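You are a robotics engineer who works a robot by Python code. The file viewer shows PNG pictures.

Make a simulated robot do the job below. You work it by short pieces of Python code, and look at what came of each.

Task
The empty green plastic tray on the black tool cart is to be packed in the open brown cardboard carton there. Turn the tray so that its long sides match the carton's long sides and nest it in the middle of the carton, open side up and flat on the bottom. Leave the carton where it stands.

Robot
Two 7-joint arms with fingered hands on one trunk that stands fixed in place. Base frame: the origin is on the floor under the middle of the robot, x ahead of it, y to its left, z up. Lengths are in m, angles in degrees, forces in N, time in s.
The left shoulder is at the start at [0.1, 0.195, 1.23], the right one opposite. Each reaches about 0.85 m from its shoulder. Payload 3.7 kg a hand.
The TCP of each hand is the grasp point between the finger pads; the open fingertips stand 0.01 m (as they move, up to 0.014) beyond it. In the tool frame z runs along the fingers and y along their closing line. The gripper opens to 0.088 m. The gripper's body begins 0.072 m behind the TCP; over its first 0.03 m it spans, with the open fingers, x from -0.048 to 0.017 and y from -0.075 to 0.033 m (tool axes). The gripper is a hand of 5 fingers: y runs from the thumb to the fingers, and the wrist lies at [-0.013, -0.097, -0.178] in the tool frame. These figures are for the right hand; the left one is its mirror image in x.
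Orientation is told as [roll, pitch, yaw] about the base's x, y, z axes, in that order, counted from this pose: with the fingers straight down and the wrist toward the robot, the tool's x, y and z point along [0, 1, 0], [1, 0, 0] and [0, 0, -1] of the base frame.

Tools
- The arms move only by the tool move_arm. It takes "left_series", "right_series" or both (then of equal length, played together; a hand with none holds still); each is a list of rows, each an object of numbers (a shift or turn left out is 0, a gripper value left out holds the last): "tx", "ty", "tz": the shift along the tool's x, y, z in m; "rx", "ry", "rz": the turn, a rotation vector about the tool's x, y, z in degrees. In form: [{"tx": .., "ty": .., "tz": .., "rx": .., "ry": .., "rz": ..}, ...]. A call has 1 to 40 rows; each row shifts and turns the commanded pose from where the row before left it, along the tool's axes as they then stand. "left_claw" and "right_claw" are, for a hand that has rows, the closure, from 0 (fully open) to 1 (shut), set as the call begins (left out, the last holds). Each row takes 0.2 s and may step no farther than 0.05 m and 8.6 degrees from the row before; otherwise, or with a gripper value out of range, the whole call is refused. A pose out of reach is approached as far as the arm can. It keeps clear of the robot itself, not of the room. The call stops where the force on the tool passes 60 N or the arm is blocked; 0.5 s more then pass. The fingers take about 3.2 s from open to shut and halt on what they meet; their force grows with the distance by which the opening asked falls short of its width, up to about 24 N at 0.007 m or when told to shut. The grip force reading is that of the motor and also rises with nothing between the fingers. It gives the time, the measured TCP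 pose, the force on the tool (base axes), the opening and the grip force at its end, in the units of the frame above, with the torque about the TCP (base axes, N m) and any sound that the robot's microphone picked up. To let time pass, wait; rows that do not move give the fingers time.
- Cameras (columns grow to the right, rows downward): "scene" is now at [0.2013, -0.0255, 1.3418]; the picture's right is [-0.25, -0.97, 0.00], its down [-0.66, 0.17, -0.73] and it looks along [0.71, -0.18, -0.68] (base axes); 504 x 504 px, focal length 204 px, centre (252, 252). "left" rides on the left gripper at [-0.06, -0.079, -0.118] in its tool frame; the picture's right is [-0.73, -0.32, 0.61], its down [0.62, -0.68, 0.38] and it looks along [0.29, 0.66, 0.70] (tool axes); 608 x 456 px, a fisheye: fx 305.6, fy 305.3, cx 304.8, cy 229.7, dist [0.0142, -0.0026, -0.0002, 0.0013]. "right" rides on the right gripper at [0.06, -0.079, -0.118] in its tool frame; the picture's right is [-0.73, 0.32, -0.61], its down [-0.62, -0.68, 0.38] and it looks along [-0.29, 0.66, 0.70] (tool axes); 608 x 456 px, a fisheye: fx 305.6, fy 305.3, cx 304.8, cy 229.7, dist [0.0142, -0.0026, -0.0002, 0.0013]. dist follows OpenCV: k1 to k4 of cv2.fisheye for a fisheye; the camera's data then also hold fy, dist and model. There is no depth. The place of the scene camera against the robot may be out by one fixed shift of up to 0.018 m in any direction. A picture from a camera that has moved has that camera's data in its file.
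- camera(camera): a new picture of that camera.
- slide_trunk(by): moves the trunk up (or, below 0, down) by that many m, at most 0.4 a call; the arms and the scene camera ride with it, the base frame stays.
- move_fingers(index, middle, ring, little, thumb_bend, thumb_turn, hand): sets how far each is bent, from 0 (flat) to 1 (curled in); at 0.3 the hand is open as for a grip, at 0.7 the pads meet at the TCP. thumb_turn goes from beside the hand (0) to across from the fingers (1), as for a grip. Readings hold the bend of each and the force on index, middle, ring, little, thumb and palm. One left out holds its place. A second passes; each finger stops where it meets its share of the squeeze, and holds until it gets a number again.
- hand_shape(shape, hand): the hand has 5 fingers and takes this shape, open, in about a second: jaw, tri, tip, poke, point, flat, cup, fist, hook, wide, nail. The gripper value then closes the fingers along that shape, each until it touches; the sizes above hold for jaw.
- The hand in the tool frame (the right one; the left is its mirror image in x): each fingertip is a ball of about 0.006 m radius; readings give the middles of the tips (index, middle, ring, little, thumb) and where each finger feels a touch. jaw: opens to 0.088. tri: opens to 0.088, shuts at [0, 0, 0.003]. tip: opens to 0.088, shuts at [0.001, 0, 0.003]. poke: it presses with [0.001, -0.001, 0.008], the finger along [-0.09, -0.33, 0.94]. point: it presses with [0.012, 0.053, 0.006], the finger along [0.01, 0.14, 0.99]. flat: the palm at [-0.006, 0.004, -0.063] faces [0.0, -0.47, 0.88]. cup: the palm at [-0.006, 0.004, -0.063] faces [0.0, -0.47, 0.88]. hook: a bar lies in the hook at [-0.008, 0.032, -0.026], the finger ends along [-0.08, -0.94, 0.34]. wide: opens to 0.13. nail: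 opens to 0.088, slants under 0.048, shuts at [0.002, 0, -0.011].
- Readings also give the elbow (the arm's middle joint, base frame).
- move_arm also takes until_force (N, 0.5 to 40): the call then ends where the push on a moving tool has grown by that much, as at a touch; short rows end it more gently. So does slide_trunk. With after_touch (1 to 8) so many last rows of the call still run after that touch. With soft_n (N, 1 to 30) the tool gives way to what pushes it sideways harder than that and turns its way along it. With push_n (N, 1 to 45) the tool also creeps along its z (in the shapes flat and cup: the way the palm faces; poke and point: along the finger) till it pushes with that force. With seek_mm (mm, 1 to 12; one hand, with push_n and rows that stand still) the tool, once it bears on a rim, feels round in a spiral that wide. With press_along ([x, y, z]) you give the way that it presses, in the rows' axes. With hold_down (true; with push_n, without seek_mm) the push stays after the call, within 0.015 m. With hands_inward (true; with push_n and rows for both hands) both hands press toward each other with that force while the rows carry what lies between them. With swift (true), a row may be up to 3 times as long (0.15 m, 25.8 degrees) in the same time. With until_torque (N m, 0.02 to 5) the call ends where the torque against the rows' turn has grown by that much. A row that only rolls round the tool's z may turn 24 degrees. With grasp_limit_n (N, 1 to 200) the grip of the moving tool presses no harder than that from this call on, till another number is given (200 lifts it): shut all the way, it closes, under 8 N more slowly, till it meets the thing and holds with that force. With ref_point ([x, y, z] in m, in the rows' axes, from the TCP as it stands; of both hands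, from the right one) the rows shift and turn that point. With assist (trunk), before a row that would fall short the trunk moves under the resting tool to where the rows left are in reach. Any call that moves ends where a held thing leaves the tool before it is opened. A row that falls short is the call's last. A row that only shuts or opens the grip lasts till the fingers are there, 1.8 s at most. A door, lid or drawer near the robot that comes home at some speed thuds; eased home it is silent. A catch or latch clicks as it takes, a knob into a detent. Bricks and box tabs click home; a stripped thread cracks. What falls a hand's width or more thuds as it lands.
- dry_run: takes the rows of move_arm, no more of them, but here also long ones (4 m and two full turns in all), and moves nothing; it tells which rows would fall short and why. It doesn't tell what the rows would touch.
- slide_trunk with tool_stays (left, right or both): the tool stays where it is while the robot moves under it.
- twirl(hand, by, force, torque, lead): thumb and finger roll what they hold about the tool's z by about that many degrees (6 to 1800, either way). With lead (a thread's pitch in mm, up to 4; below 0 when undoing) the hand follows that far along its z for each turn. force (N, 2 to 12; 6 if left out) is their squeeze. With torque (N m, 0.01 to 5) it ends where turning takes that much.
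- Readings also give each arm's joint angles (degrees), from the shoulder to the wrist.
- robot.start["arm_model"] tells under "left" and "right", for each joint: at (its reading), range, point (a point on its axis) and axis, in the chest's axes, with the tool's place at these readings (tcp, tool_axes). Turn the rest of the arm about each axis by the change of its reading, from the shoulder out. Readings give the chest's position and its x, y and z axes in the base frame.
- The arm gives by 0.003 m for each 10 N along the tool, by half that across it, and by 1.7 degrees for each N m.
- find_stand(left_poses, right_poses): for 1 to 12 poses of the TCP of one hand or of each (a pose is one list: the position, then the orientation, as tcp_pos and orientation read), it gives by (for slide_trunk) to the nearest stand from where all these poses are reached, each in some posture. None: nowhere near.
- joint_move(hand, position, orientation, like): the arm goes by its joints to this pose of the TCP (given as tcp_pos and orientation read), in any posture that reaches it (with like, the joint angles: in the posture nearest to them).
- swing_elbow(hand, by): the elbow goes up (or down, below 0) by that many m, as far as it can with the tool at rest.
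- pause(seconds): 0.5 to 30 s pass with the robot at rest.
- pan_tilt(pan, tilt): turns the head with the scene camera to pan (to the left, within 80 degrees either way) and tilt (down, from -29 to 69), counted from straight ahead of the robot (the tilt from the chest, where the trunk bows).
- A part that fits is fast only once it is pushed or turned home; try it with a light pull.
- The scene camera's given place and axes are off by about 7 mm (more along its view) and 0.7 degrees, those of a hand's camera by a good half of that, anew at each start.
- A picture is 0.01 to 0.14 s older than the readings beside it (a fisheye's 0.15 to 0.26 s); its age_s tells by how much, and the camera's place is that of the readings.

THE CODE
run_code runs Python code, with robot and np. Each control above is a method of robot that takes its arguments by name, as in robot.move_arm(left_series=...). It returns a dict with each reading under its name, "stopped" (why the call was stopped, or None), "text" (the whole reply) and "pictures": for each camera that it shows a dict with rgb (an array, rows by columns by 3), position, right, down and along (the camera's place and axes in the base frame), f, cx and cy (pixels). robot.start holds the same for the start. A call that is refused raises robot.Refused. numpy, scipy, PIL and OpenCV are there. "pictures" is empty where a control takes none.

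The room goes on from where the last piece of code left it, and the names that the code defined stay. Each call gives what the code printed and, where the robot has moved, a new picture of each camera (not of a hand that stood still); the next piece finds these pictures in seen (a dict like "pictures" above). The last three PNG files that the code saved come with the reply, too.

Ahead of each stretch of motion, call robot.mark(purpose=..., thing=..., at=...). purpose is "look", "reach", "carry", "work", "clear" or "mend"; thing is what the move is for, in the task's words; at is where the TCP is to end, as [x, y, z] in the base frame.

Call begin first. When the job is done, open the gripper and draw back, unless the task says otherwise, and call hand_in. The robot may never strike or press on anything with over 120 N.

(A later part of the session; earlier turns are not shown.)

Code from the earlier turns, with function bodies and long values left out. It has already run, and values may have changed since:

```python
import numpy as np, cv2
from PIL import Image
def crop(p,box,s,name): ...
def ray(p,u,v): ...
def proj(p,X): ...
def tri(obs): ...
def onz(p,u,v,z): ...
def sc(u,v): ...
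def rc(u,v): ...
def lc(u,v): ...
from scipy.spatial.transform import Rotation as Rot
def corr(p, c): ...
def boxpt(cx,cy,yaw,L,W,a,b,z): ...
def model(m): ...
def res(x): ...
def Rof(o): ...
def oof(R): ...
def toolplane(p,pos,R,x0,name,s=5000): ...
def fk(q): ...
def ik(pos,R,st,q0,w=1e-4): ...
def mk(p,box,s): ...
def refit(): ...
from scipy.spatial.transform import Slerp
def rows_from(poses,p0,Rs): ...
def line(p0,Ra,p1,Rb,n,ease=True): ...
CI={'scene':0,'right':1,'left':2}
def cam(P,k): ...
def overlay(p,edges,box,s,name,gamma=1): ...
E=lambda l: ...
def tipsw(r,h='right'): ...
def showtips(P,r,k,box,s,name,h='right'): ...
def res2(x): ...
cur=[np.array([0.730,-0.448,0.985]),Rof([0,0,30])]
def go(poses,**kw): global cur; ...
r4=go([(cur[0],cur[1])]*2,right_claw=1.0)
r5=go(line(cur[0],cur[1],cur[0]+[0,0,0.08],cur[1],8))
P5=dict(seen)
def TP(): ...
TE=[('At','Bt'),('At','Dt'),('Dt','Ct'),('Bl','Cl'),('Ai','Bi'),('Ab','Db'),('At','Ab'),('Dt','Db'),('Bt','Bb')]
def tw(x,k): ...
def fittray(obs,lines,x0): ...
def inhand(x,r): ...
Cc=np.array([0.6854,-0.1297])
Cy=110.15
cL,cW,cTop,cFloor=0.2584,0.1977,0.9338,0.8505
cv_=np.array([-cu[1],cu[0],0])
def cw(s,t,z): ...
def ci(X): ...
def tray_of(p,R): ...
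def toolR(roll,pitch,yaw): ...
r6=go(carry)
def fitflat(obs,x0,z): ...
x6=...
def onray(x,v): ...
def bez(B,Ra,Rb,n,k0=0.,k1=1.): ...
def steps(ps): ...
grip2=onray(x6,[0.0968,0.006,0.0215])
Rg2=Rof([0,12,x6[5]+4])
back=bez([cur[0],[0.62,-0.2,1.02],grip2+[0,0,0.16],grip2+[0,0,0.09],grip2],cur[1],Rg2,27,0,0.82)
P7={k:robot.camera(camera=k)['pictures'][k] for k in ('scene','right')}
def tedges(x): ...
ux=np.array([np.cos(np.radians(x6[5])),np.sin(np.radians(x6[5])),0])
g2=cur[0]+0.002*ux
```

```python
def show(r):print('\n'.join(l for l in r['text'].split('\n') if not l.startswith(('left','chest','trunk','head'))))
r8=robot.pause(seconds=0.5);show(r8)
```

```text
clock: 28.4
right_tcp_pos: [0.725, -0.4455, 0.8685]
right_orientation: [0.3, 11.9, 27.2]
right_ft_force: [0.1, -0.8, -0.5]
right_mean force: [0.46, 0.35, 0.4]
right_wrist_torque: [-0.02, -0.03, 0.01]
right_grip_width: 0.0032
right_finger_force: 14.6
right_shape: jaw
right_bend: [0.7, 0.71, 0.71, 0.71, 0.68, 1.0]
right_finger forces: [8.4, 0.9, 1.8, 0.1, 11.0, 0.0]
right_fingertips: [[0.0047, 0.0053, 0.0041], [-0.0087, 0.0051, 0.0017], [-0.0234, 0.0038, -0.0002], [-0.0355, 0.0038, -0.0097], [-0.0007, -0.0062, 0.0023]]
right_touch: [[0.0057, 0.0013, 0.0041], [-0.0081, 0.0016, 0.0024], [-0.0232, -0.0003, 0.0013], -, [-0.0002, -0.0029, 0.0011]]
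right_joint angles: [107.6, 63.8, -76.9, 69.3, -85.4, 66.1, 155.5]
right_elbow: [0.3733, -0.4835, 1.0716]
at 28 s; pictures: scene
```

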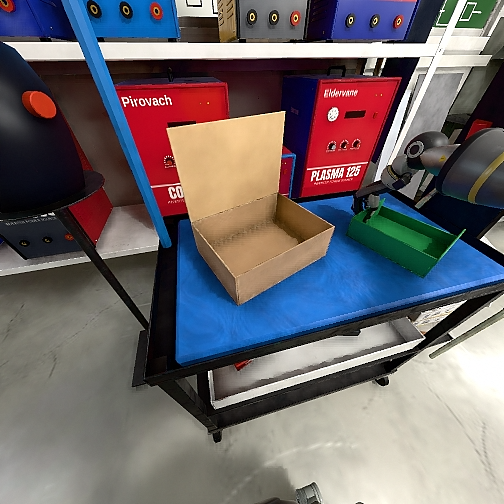

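```python
P8={k:robot.camera(camera=k)['pictures'][k] for k in ('scene','right')}
robot.mark(purpose="mend",thing="green plastic tray",at=(cur[0]+[0,0,.03]).round(4).tolist())
r9=go(line(cur[0],cur[1],cur[0]+[0,0,0.03],cur[1],5))
P9={k:robot.camera(camera=k)['pictures'][k] for k in ('scene','right')}
r10=robot.pause(seconds=1.5);show(r10)
P10={k:robot.camera(camera=k)['pictures'][k] for k in ('scene','right')}
def gray(P):return (255*(P['right']['rgb'][...,1]/255.)**.6).astype(np.uint8)
Image.fromarray(np.stack([gray(P8),gray(P9),gray(P10)],-1)).resize((1216,912),Image.BICUBIC).save('a.png')
overlay(cam(P10,'right'),[],(0,0,500,456),3,'b.png',.6)
overlay(cam(P10,'scene'),[],(330,140,490,290),8,'c.png',.8)
```

```text
clock: 30.0
right_tcp_pos: [0.7253, -0.4464, 0.8994]
right_orientation: [0.3, 11.9, 27.2]
right_ft_force: [-0.1, -0.2, -1.5]
right_wrist_torque: [0.08, -0.14, -0.01]
right_grip_width: 0.0016
right_finger_force: 14.8
right_shape: jaw
right_bend: [0.7, 0.71, 0.71, 0.72, 0.68, 1.0]
right_finger forces: [11.1, 1.8, 2.6, 0.0, 15.8, 0.0]
right_fingertips: [[0.0075, 0.0045, 0.003], [-0.0091, 0.0044, 0.0019], [-0.0228, 0.003, -0.0007], [-0.0355, 0.0033, -0.0104], [0.0014, -0.0062, 0.0016]]
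right_touch: [[0.0077, 0.0032, 0.0034], [-0.0095, 0.0011, 0.0032], [-0.0218, -0.0011, 0.0016], -, [0.0009, -0.0037, 0.0012]]
right_joint angles: [110.4, 64.2, -75.8, 70.0, -85.9, 69.9, 156.5]
right_elbow: [0.3705, -0.4812, 1.0782]
right joints allow a turn about the tool's z of: [10.0, -50.0]
trunk travel left (down, up): [-0.129, 0.286]
chest position: [0.1838, -0.0009, 1.1149]
chest axes: [[0.8591, 0.0001, -0.5119], [0.0, 1.0, 0.0001], [0.5119, -0.0001, 0.8591]]
head pan, tilt: [-14.5, 43.1]
clock: 31.5
right_tcp_pos: [0.7249, -0.4445, 0.8994]
right_orientation: [0.3, 12.1, 27.2]
right_ft_force: [0.2, -0.1, -1.8]
right_mean force: [-0.08, 0.34, -1.79]
right_wrist_torque: [0.06, -0.17, 0.03]
right_grip_width: 0.0013
right_finger_force: 15.0
right_shape: jaw
right_bend: [0.69, 0.71, 0.71, 0.72, 0.69, 1.0]
right_finger forces: [10.9, 2.0, 2.1, 0.0, 14.9, 0.0]
right_fingertips: [[0.0045, 0.0049, 0.0038], [-0.0091, 0.0044, 0.0019], [-0.0235, 0.0035, -0.0002], [-0.0355, 0.0033, -0.0104], [-0.0004, -0.0071, 0.0031]]
right_touch: [[0.0052, 0.0016, 0.0044], [-0.0091, 0.0011, 0.0027], [-0.0223, -0.0008, 0.0007], -, [-0.0004, -0.0042, 0.0015]]
right_joint angles: [110.5, 64.0, -75.9, 69.9, -86.0, 70.0, 156.6]
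right_elbow: [0.372, -0.482, 1.0778]
at 32 s; pictures: scene, right, a.png, b.png, c.png
```

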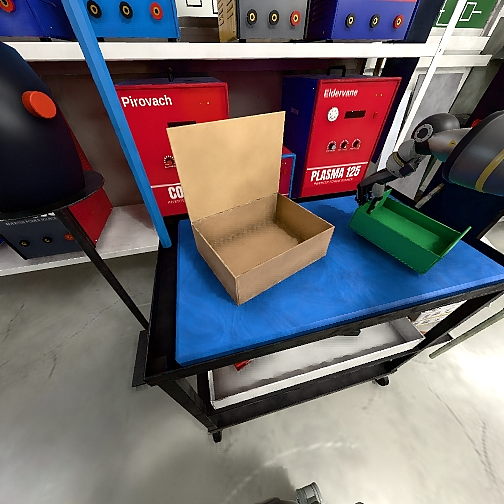

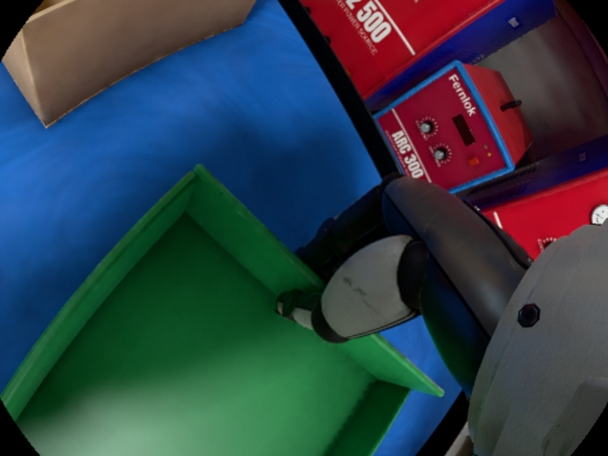

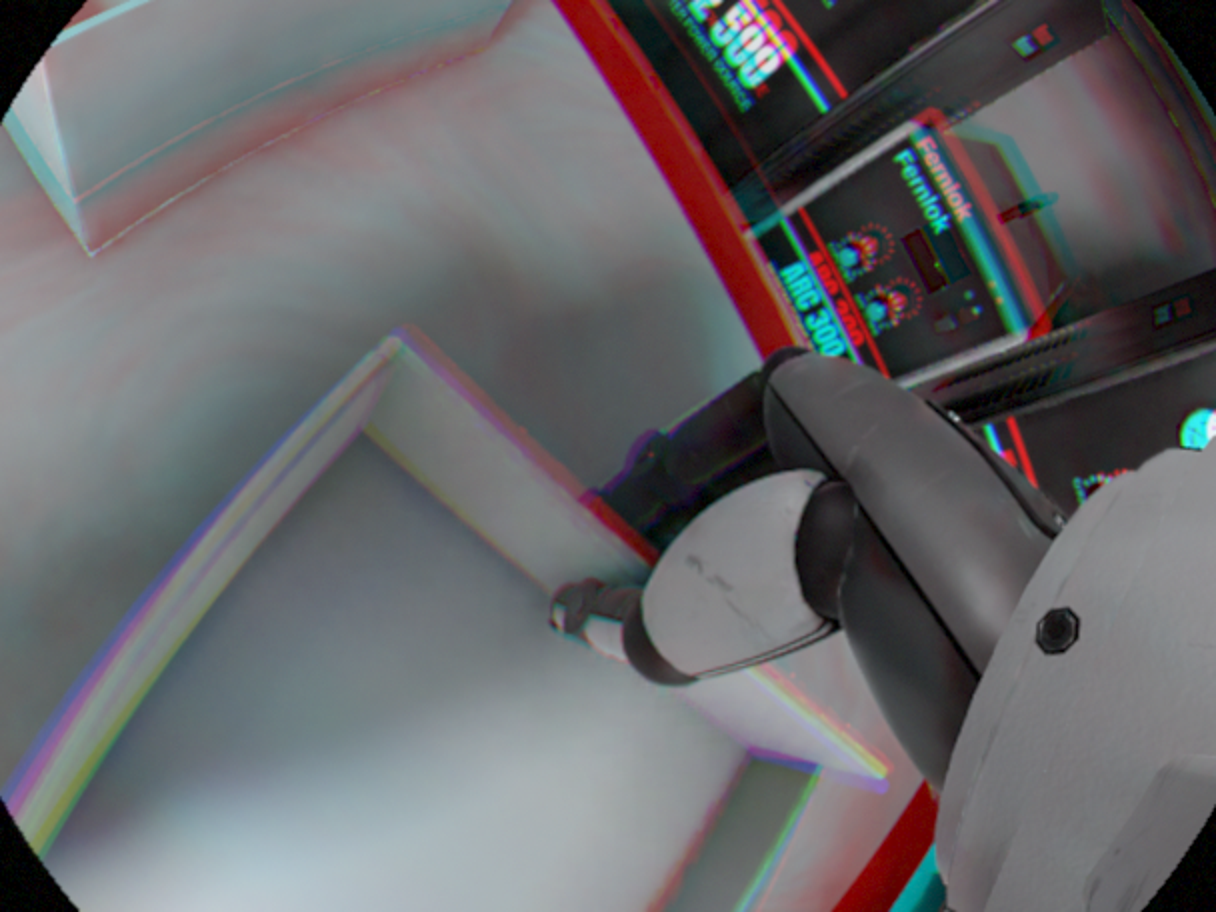

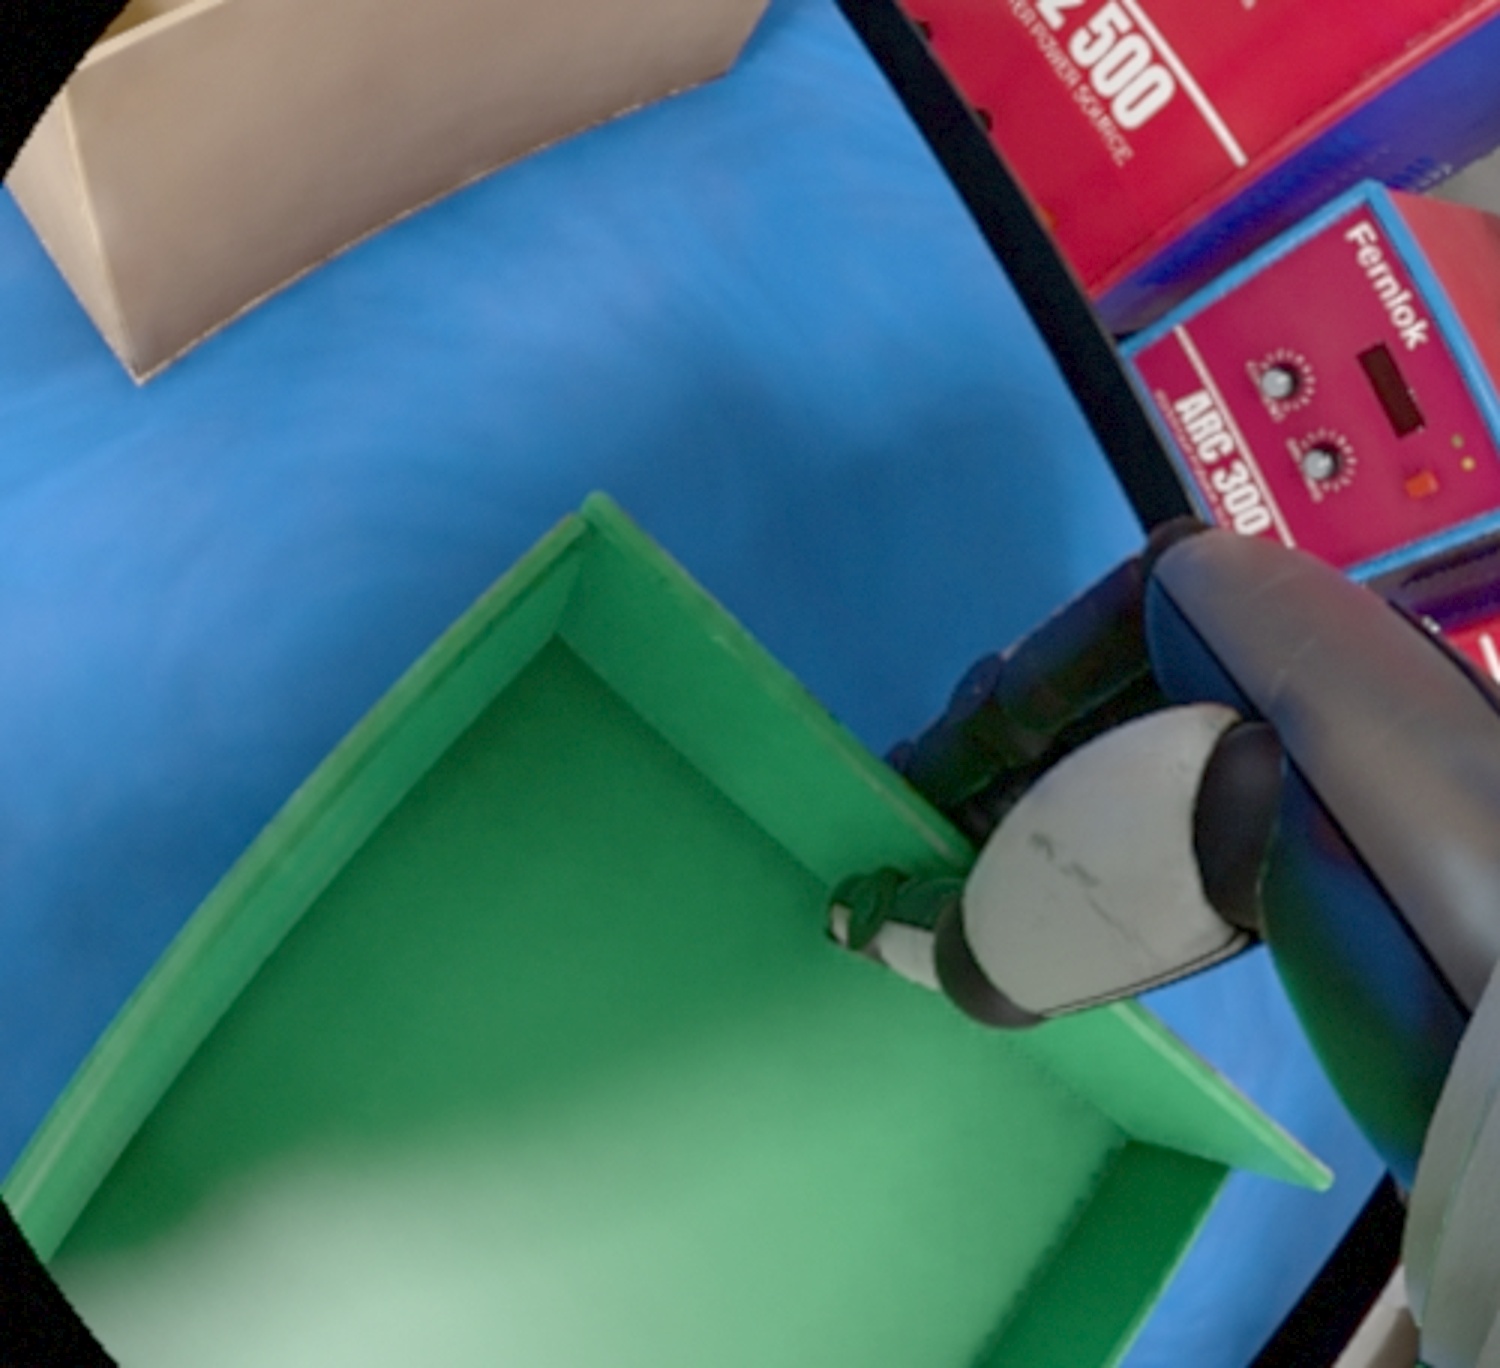

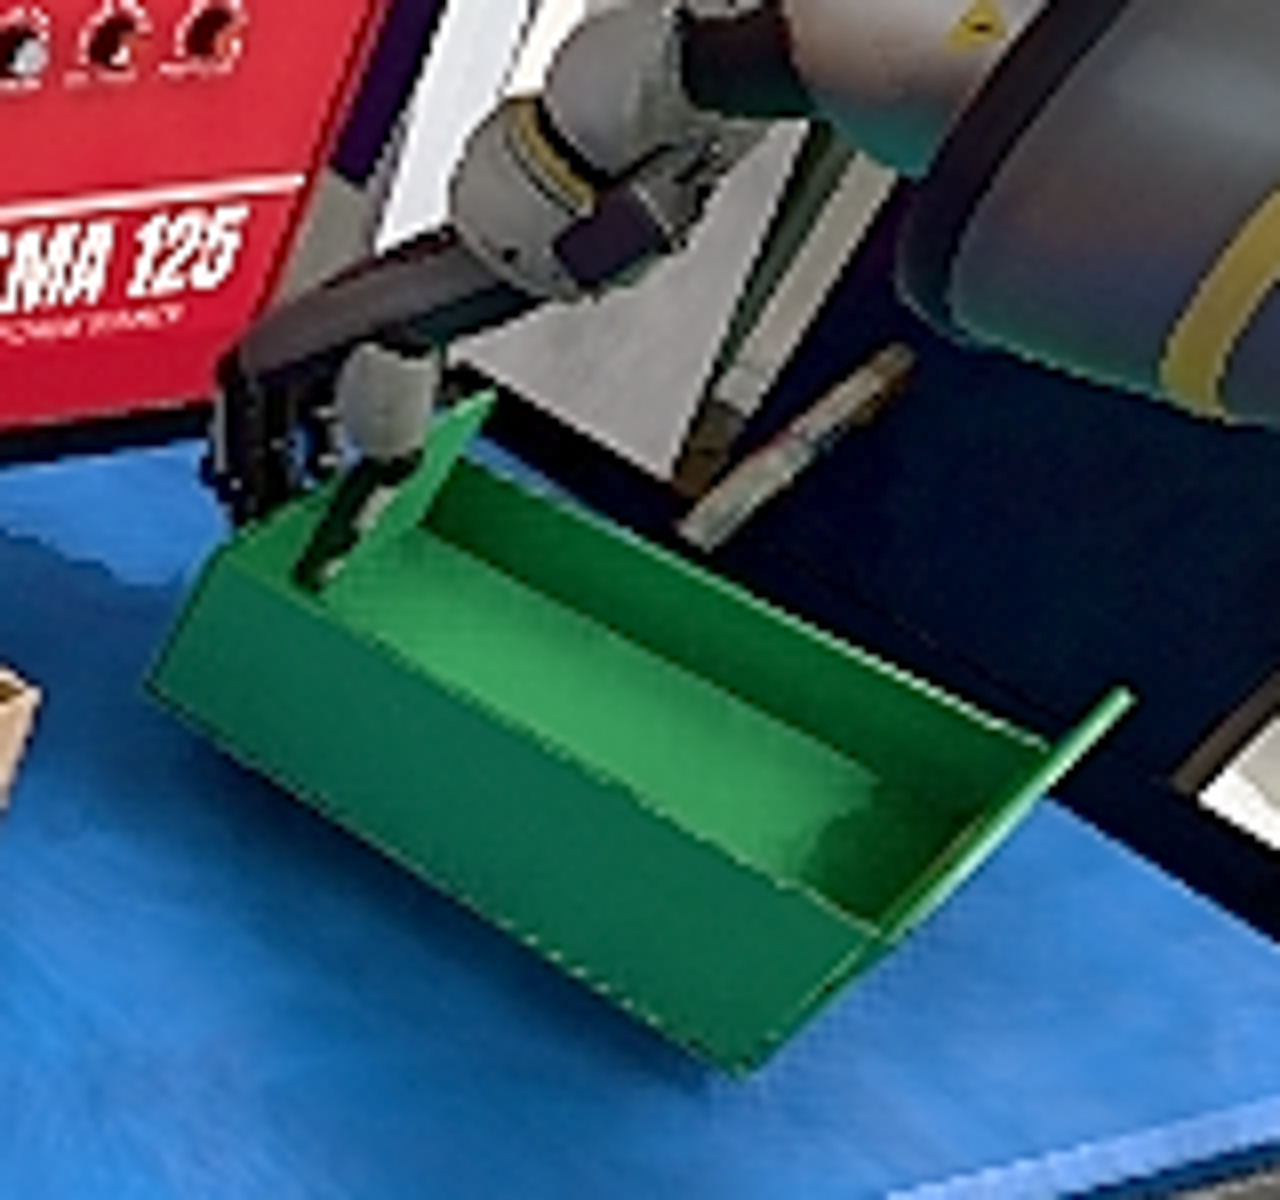

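```python
g=mk(cam(P10,'right'),(0,0),3);h=mk(cam(P10,'scene'),(330,140),8)
x10=fittray([('At',g(598,486),1.5),('Bt',g(1336,1180),1.5),('Ai',g(555,633),1.5),('Bi',g(1126,1139),1.5),('Bl',g(1233,1166),1.5),
 ('At',h(217,550),.7),('Ab',h(142,686),.7),('Db',h(742,1084),.7),('Dt',h(890,944),.7),('Ct',h(1136,692),.7),('Bt',h(497,390),.7)],
 [(('At','Dt'),g(5,1185),1.5),(('Bl','Cl'),g(1124,1365),1.5)],x6+[0,0,.02,0,-5,0]);ph,Rh=inhand(x10,r10)
print({k:tw(x10,k).round(3) for k in ['Ab','Bb','Cb','Db']})
toolplane(cam(P10,'scene'),np.array(r10['right_tcp_pos']),Rof(r10['right_orientation']),0.0,'a.png')
ims=[Image.fromarray((255*(P['right']['rgb']/255.)**.5).astype(np.uint8)).crop((260,200,370,350)).resize((550,750),Image.BICUBIC) for P in (P5,P9,P10)]
Image.fromarray(np.hstack([np.array(i) for i in ims])).save('b.png')
```

```text
res [-1.4  1.6 -0.2  0.9 -0.7  0.6  1.1 -0.3  0.1  1.4 -0.7 -1.4  0.4 -0.9
 -1.  -3.  -1.1 -1.7 -1.7 -0.5 -1.2 -0.7 -0.9 -1. ]
tray [ 0.6373 -0.4899  0.8709 -1.2923 -5.5143 21.9119]  TCP in tray [0.1005 0.009  0.0191]  tool ori in tray [ 2.2 17.5  5.8]
{'Ab': array([ 0.697, -0.377,  0.878]), 'Bb': array([ 0.758, -0.53 ,  0.882]), 'Cb': array([ 0.577, -0.602,  0.863]), 'Db': array([ 0.516, -0.45 ,  0.86 ])}
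at 32 s; pictures: a.png, b.png
```

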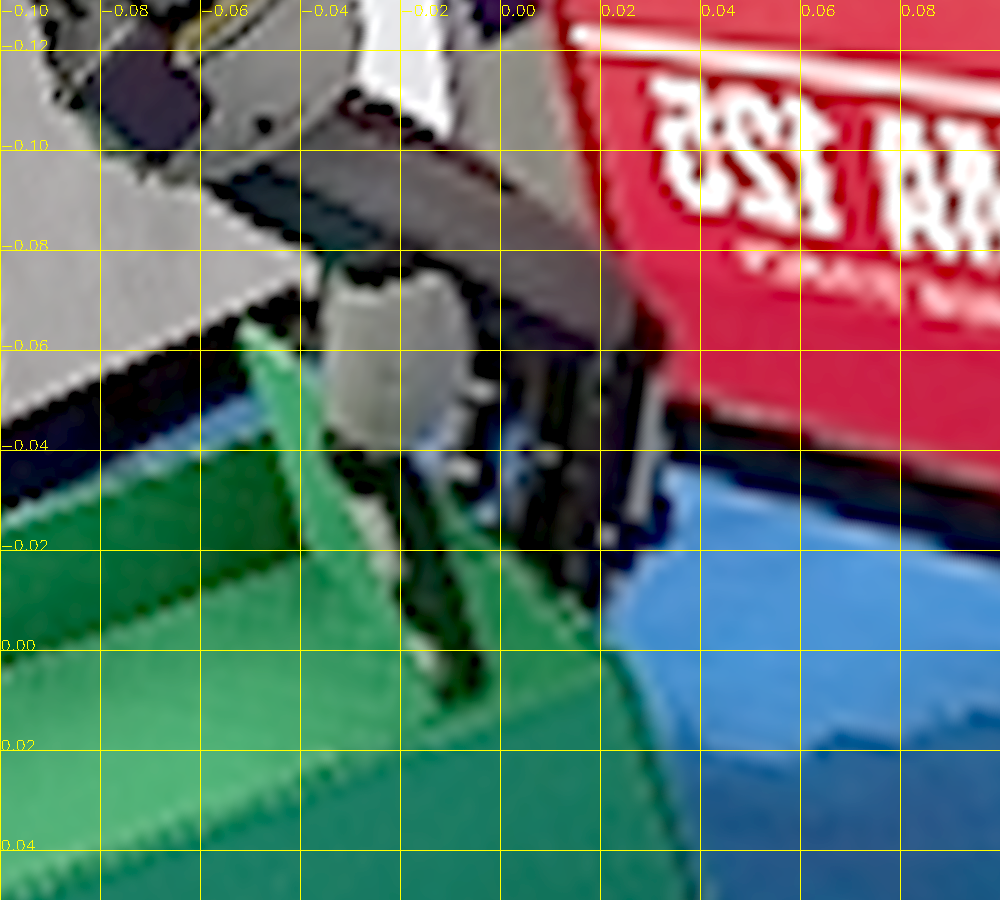

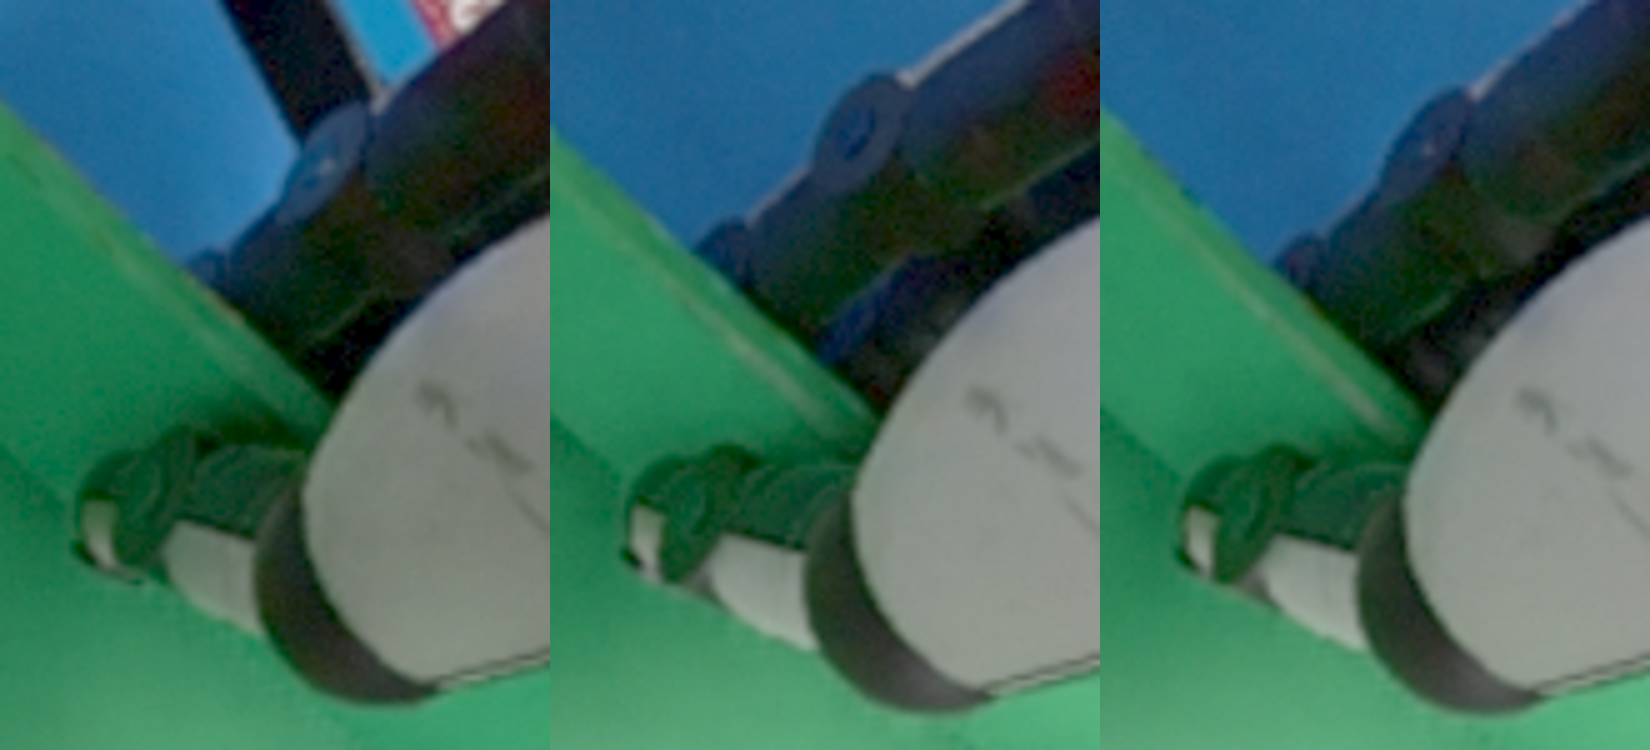

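```python
Cc=Cc+0.0006*cv_[:2]
def held(r):return r['right_finger forces'][4]>5 and not r['stopped']
save=[cur[0].copy(),cur[1].copy()]
p1=cur[0]+[-0.005,0.01,0.085]
lift=line(cur[0],cur[1],p1,cur[1],7)
Rover=toolR(0,-8,Cy);pend=cw(0.088,ph[1]+0.006,1.003);print(oof(Rover))
carry=bez([p1,p1+[-0.03,0.05,0.04],cw(0.05,0.09,1.015),pend],cur[1],Rover,24,0,0.97)
for p,R in carry:
    x=tray_of(p,R)
    Q=np.array([ci(q) for a,b in [('Ab','Bb'),('Bb','Cb'),('Cb','Db'),('Db','Ab'),('Bt','Ct')] for q in np.linspace(tw(x,a),tw(x,b),15)])
    dbox=np.linalg.norm(np.maximum(np.c_[abs(Q[:,0])-cL/2,abs(Q[:,1])-cW/2,Q[:,2]-cTop],0),axis=1).min()
    dlid=np.hypot(np.maximum(abs(Q[:,0])-cL/2,0),Q[:,1]+cW/2-.003).min()
    assert dbox>0.018 and dlid>0.017,(p,dbox,dlid)
rw=steps(lift+carry)
d=robot.dry_run(right_series=rw)['text'];print(d[:200]);assert d.startswith('every row')
robot.mark(purpose="carry",thing="green plastic tray",at=cw(0.097,0.009,0.870).round(4).tolist())
r11=go(lift)
if held(r11):
    r12=go(carry)
    P12={k:robot.camera(camera=k)['pictures'][k] for k in CI}
    overlay(cam(P12,'right'),[],(0,0,500,456),3,'a.png',.6)
    overlay(cam(P12,'scene'),[],(160,100,380,320),6,'b.png',.8)
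    overlay(cam(P12,'left'),[],(308,50,608,320),4,'c.png',.8)
```

```text
[  1.35961076   9.503454   115.78885845]
max step 0.0334 7.42
every row is in reach
right fingertips at the last pose, as now bent (base frame): [[0.633, -0.051, 0.999], [0.646, -0.044, 1.0], [0.66, -0.039, 1.002], [0.67, -0.033, 1.012], [0.643, -0.059, 1.002]]
clock: 33.2
right_tcp_pos: [0.721, -0.4366, 0.9827]
right_orientation: [0.3, 12.0, 27.2]
right_ft_force: [0.4, -0.3, -2.1]
right_wrist_torque: [0.08, -0.13, -0.01]
right_grip_width: 0.0015
right_finger_force: 15.2
right_shape: jaw
right_bend: [0.69, 0.71, 0.71, 0.72, 0.69, 1.0]
right_finger forces: [10.9, 2.0, 2.0, 0.1, 14.9, 0.0]
right_fingertips: [[0.0045, 0.0049, 0.0038], [-0.0091, 0.0044, 0.0019], [-0.0235, 0.0035, -0.0002], [-0.0355, 0.0033, -0.0104], [-0.0004, -0.0071, 0.0031]]
right_touch: [[0.0048, 0.0013, 0.0046], [-0.0091, 0.0004, 0.003], [-0.0232, -0.0007, 0.0011], -, [0.0001, -0.0034, 0.0012]]
right_joint angles: [118.6, 63.5, -72.8, 71.3, -87.2, 80.7, 160.2]
right_elbow: [0.3745, -0.4807, 1.1073]
right joints allow a turn about the tool's z of: [10.0, -50.0]
trunk travel left (down, up): [-0.129, 0.286]
chest position: [0.1838, -0.0009, 1.1149]
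chest axes: [[0.859, 0.0, -0.5119], [0.0, 1.0, 0.0001], [0.5119, -0.0001, 0.859]]
head pan, tilt: [-14.5, 43.1]
clock: 38.4
right_tcp_pos: [0.6394, -0.0507, 1.0029]
right_orientation: [1.4, 9.6, 115.9]
right_ft_force: [0.7, 0.4, -1.0]
right_wrist_torque: [0.1, 0.08, 0.0]
right_grip_width: 0.0014
right_finger_force: 14.1
right_shape: jaw
right_bend: [0.7, 0.71, 0.71, 0.72, 0.68, 1.0]
right_finger forces: [10.5, 1.9, 3.1, 0.0, 15.7, 0.0]
right_fingertips: [[0.0045, 0.0049, 0.0038], [-0.0078, 0.0035, 0.0005], [-0.0228, 0.0025, 0.001], [-0.0355, 0.0033, -0.0104], [-0.0004, -0.0079, 0.0021]]
right_touch: [[0.0053, 0.0021, 0.0042], [-0.0078, 0.0001, 0.0029], [-0.0232, -0.0021, 0.0022], -, [-0.0011, -0.0042, 0.0015]]
right_joint angles: [119.8, 30.4, -73.1, 88.9, -67.7, 91.7, 126.6]
right_elbow: [0.5027, -0.3397, 1.1093]
right joints allow a turn about the tool's z of: [40.0, -300.0]
trunk travel left (down, up): [-0.129, 0.286]
chest position: [0.1834, -0.0008, 1.1153]
chest axes: [[0.8597, 0.0, -0.5108], [0.0, 1.0, 0.0], [0.5108, 0.0, 0.8597]]
head pan, tilt: [-14.5, 43.1]
at 38 s; pictures: scene, right, a.png, b.png, c.png
```

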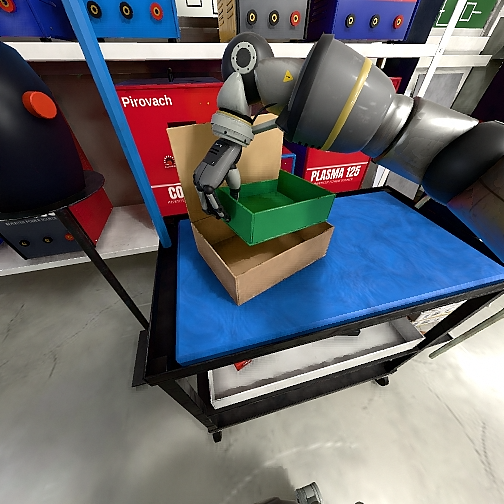

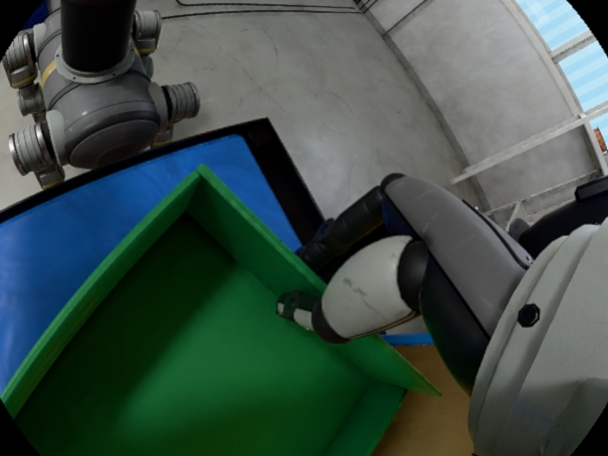

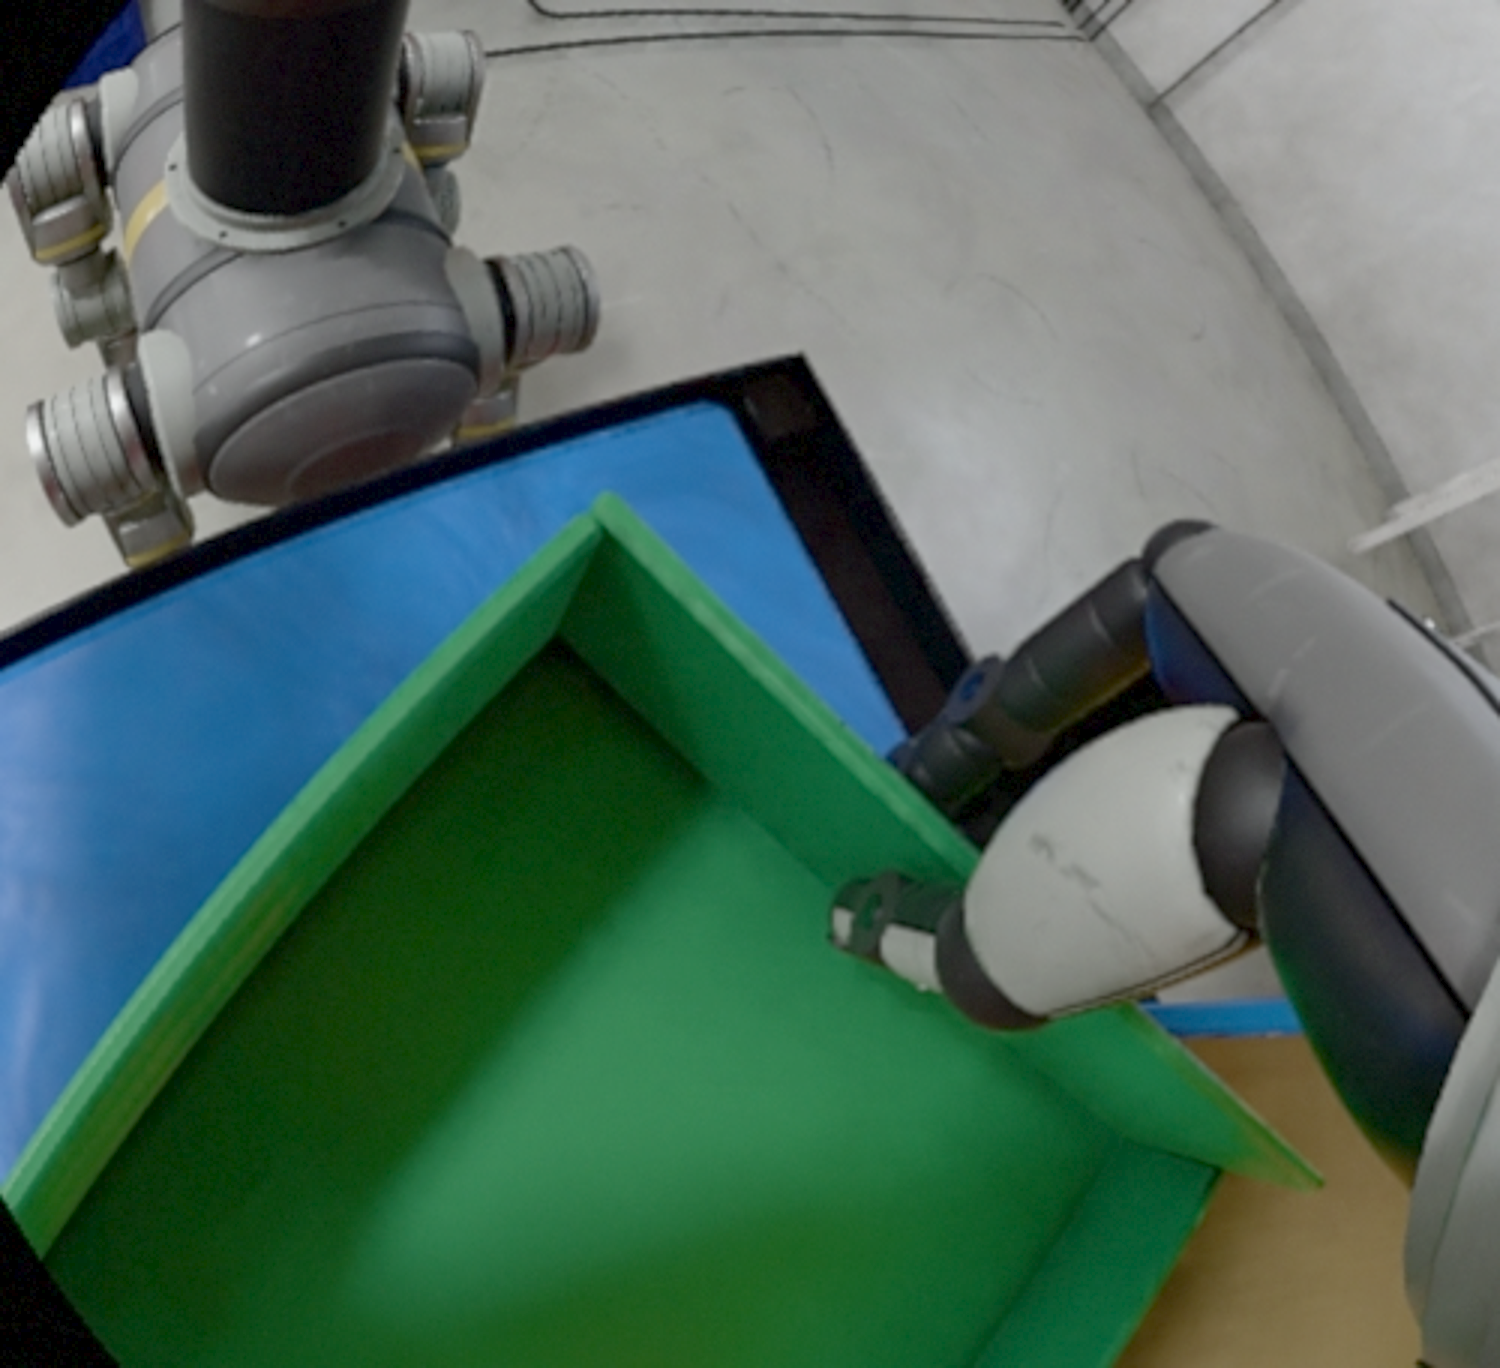

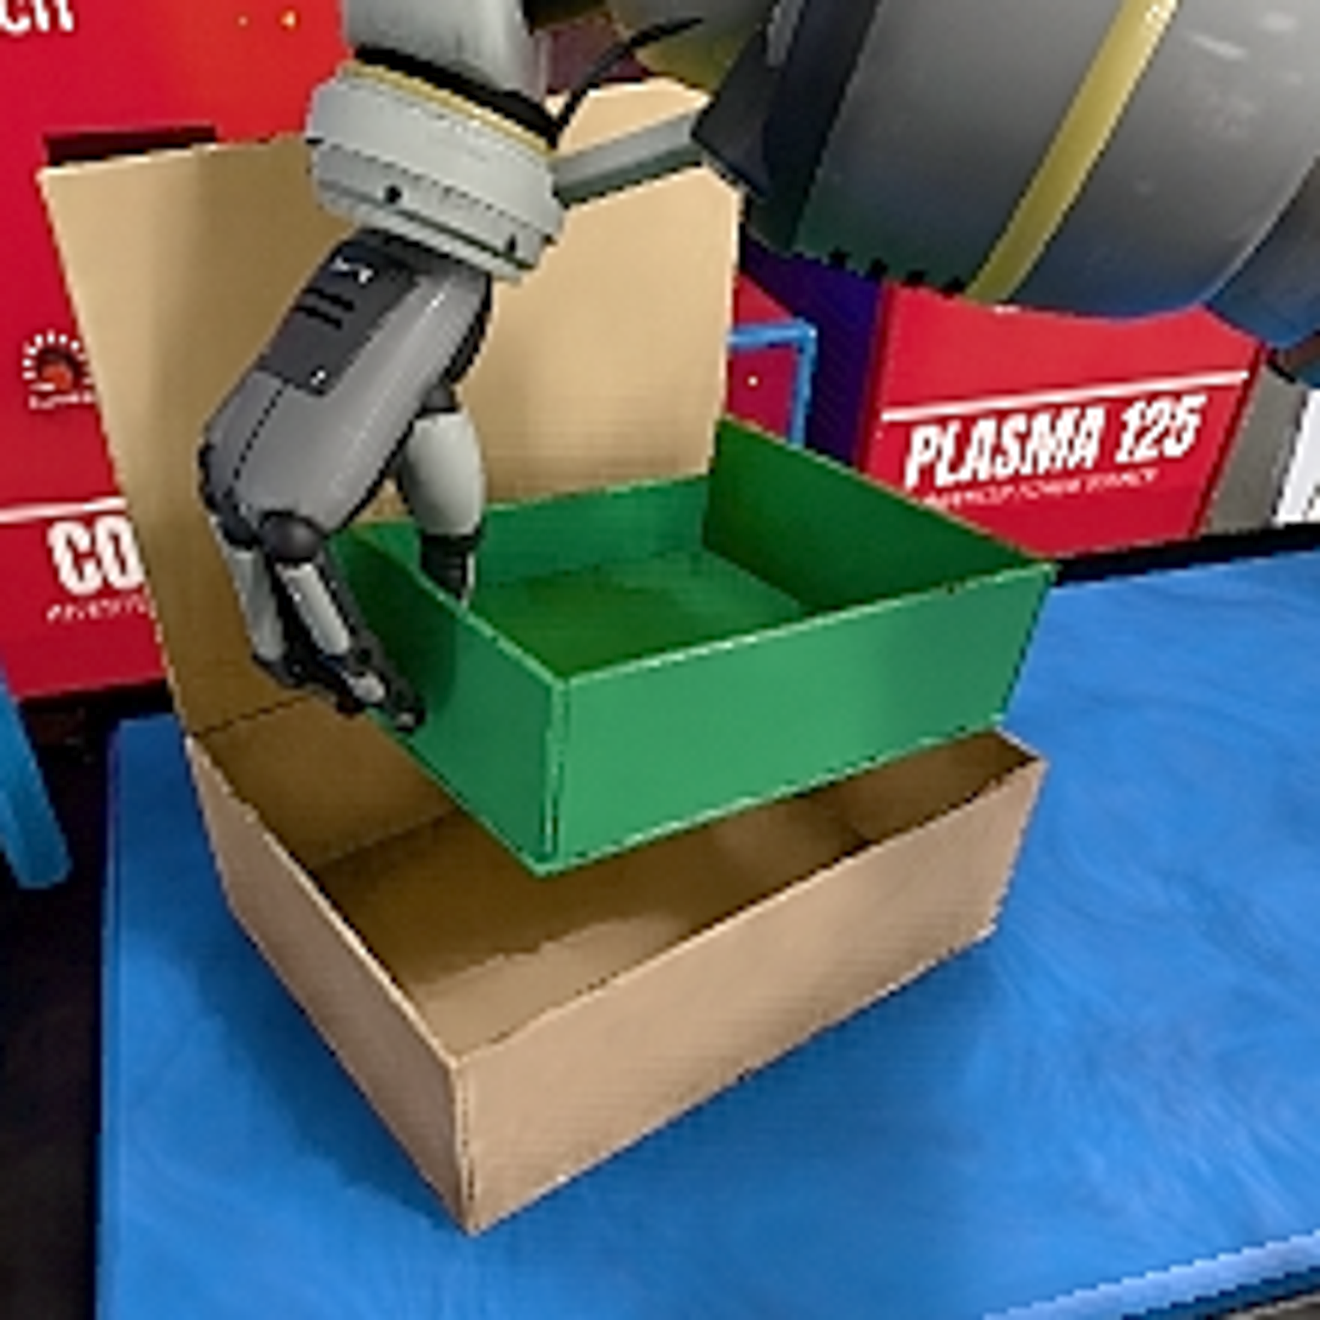

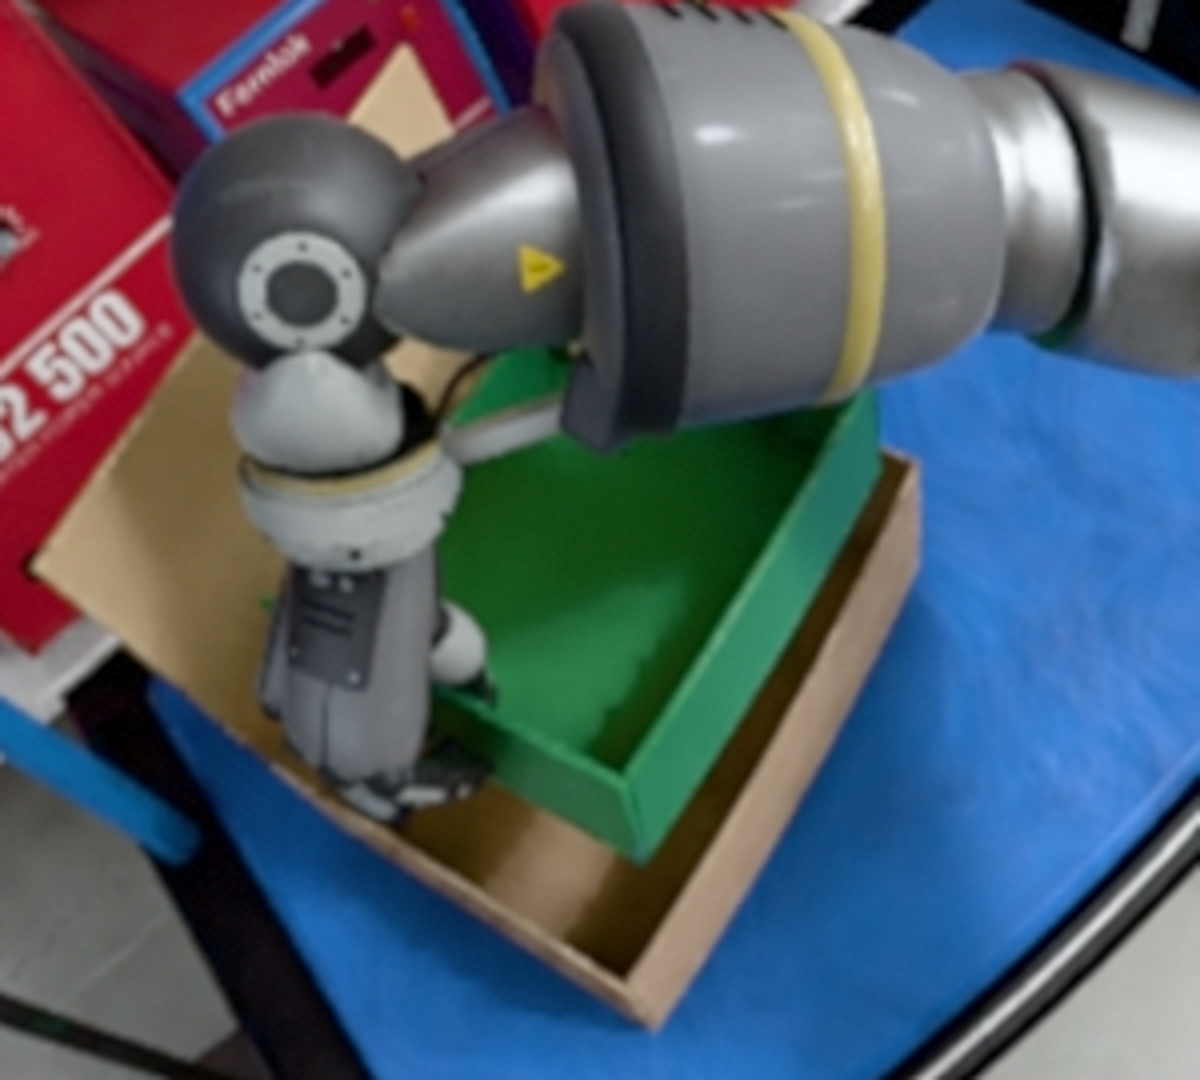

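```python
g=mk(cam(P12,'right'),(0,0),3);h=mk(cam(P12,'scene'),(160,100),6);l=mk(cam(P12,'left'),(308,50),4)
x12=fittray([('At',g(608,486),2),('Bt',g(1328,1184),2),('Ai',g(559,633),2),('Bi',g(1122,1139),2),('Bl',g(1224,1168),2),
 ('At',h(553,686),.7),('Ab',h(541,880),.7),('Db',h(1003,722),.7),('Dt',h(1059,566),.7),('Ct',h(716,413),.7),
 ('At',l(626,788),.7),('Ab',l(644,868),.7),('Db',l(882,470),.7),('Bt',l(260,600),.7)],
 [(('At','Dt'),g(3,1185),2),(('Bl','Cl'),g(1114,1365),2)],tray_of(*cur));ph,Rh=inhand(x12,r12)
print({k:ci(tw(x12,k)).round(3) for k in ['Ab','Bb','Cb','Db','Ct','Dt']})
print('carton by scene',[ci(onz(*h(u,v),cTop)).round(4) for u,v in [(460,1066),(1050,760),(188,738)]])
print('carton by left',[ci(onz(*l(u,v),cTop)).round(4) for u,v in [(627,997),(919,460)]])
Rt=Rof(r12['right_orientation']);pt=np.array(r12['right_tcp_pos'])
for nm,o in {'midPIP':[h(268,672),l(392,820)],'idxPIP':[h(333,672),l(405,798)],'idxtip':[h(410,716),l(478,778)],'midMCP':[h(215,520),l(325,778)]}.items():
    X,e=tri(o);print(nm,(Rt.T@(X-pt)).round(4),e)
# silhouette of the middle finger on its own plane
for nm,(p,u,v) in {'s1':h(250,650),'s2':h(285,690),'s3':h(225,560),'s4':h(205,500),'s5':h(340,714),'l1':l(392,826),'l2':l(350,805),'l3':l(318,775)}.items():
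    o,d=ray(p,u,v);o=Rt.T@(o-pt);d=Rt.T@d;print(nm,(o+d*(-0.009-o[0])/d[0]).round(4),d.round(2))
toolplane(cam(P12,'scene'),pt,Rt,-0.009,'a.png')
```

```text
res [ 1.4  0.3 -0.3 -1.7  0.9 -0.5  0.4 -1.1  0.3 -0.6  0.2  1.2 -1.  -2.1
 -2.1 -1.1 -2.7 -0.1  2.4 -0.2  1.   0.7  0.3 -2.5  0.3 -0.3  4.2 -1.4
 -0.6 -1. ]
tray [  0.6822  -0.138    0.9684   0.4024  -6.9378 109.5067]  TCP in tray [0.1001 0.0114 0.0225]  tool ori in tray [ 1.8 16.5  6.5]
{'Ab': array([0.091, 0.086, 0.981]), 'Bb': array([ 0.09 , -0.078,  0.98 ]), 'Cb': array([-0.105, -0.076,  0.956]), 'Db': array([-0.103,  0.088,  0.957]), 'Ct': array([-0.112, -0.076,  1.012]), 'Dt': array([-0.11 ,  0.088,  1.014])}
carton by scene [array([0.1278, 0.099 , 0.9338]), array([-0.1294,  0.0993,  0.9338]), array([ 0.129 , -0.1017,  0.9338])]
carton by left [array([0.1314, 0.0966, 0.9338]), array([-0.1282,  0.0951,  0.9338])]
midPIP [-0.0065  0.037  -0.0261] [0.0001, 0.0001]
idxPIP [-0.006   0.024  -0.0185] [0.005, 0.005]
idxtip [0.006  0.008  0.0022] [0.0027, 0.0027]
midMCP [-0.0122  0.033  -0.0697] [0.0, 0.0]
s1 [-0.009   0.0387 -0.0335] [-0.81 -0.27  0.53]
s2 [-0.009   0.0336 -0.0163] [-0.78 -0.27  0.56]
s3 [-0.009   0.0356 -0.0604] [-0.83 -0.28  0.47]
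s4 [-0.009   0.0346 -0.0772] [-0.85 -0.29  0.43]
s5 [-0.009   0.0202  0.0013] [-0.75 -0.3   0.59]
l1 [-0.009   0.039  -0.0193] [-0.47  0.02  0.88]
l2 [-0.009   0.0379 -0.053 ] [-0.5   0.02  0.86]
l3 [-0.009   0.033  -0.0794] [-0.53  0.01  0.85]
at 38 s; pictures: a.png
```

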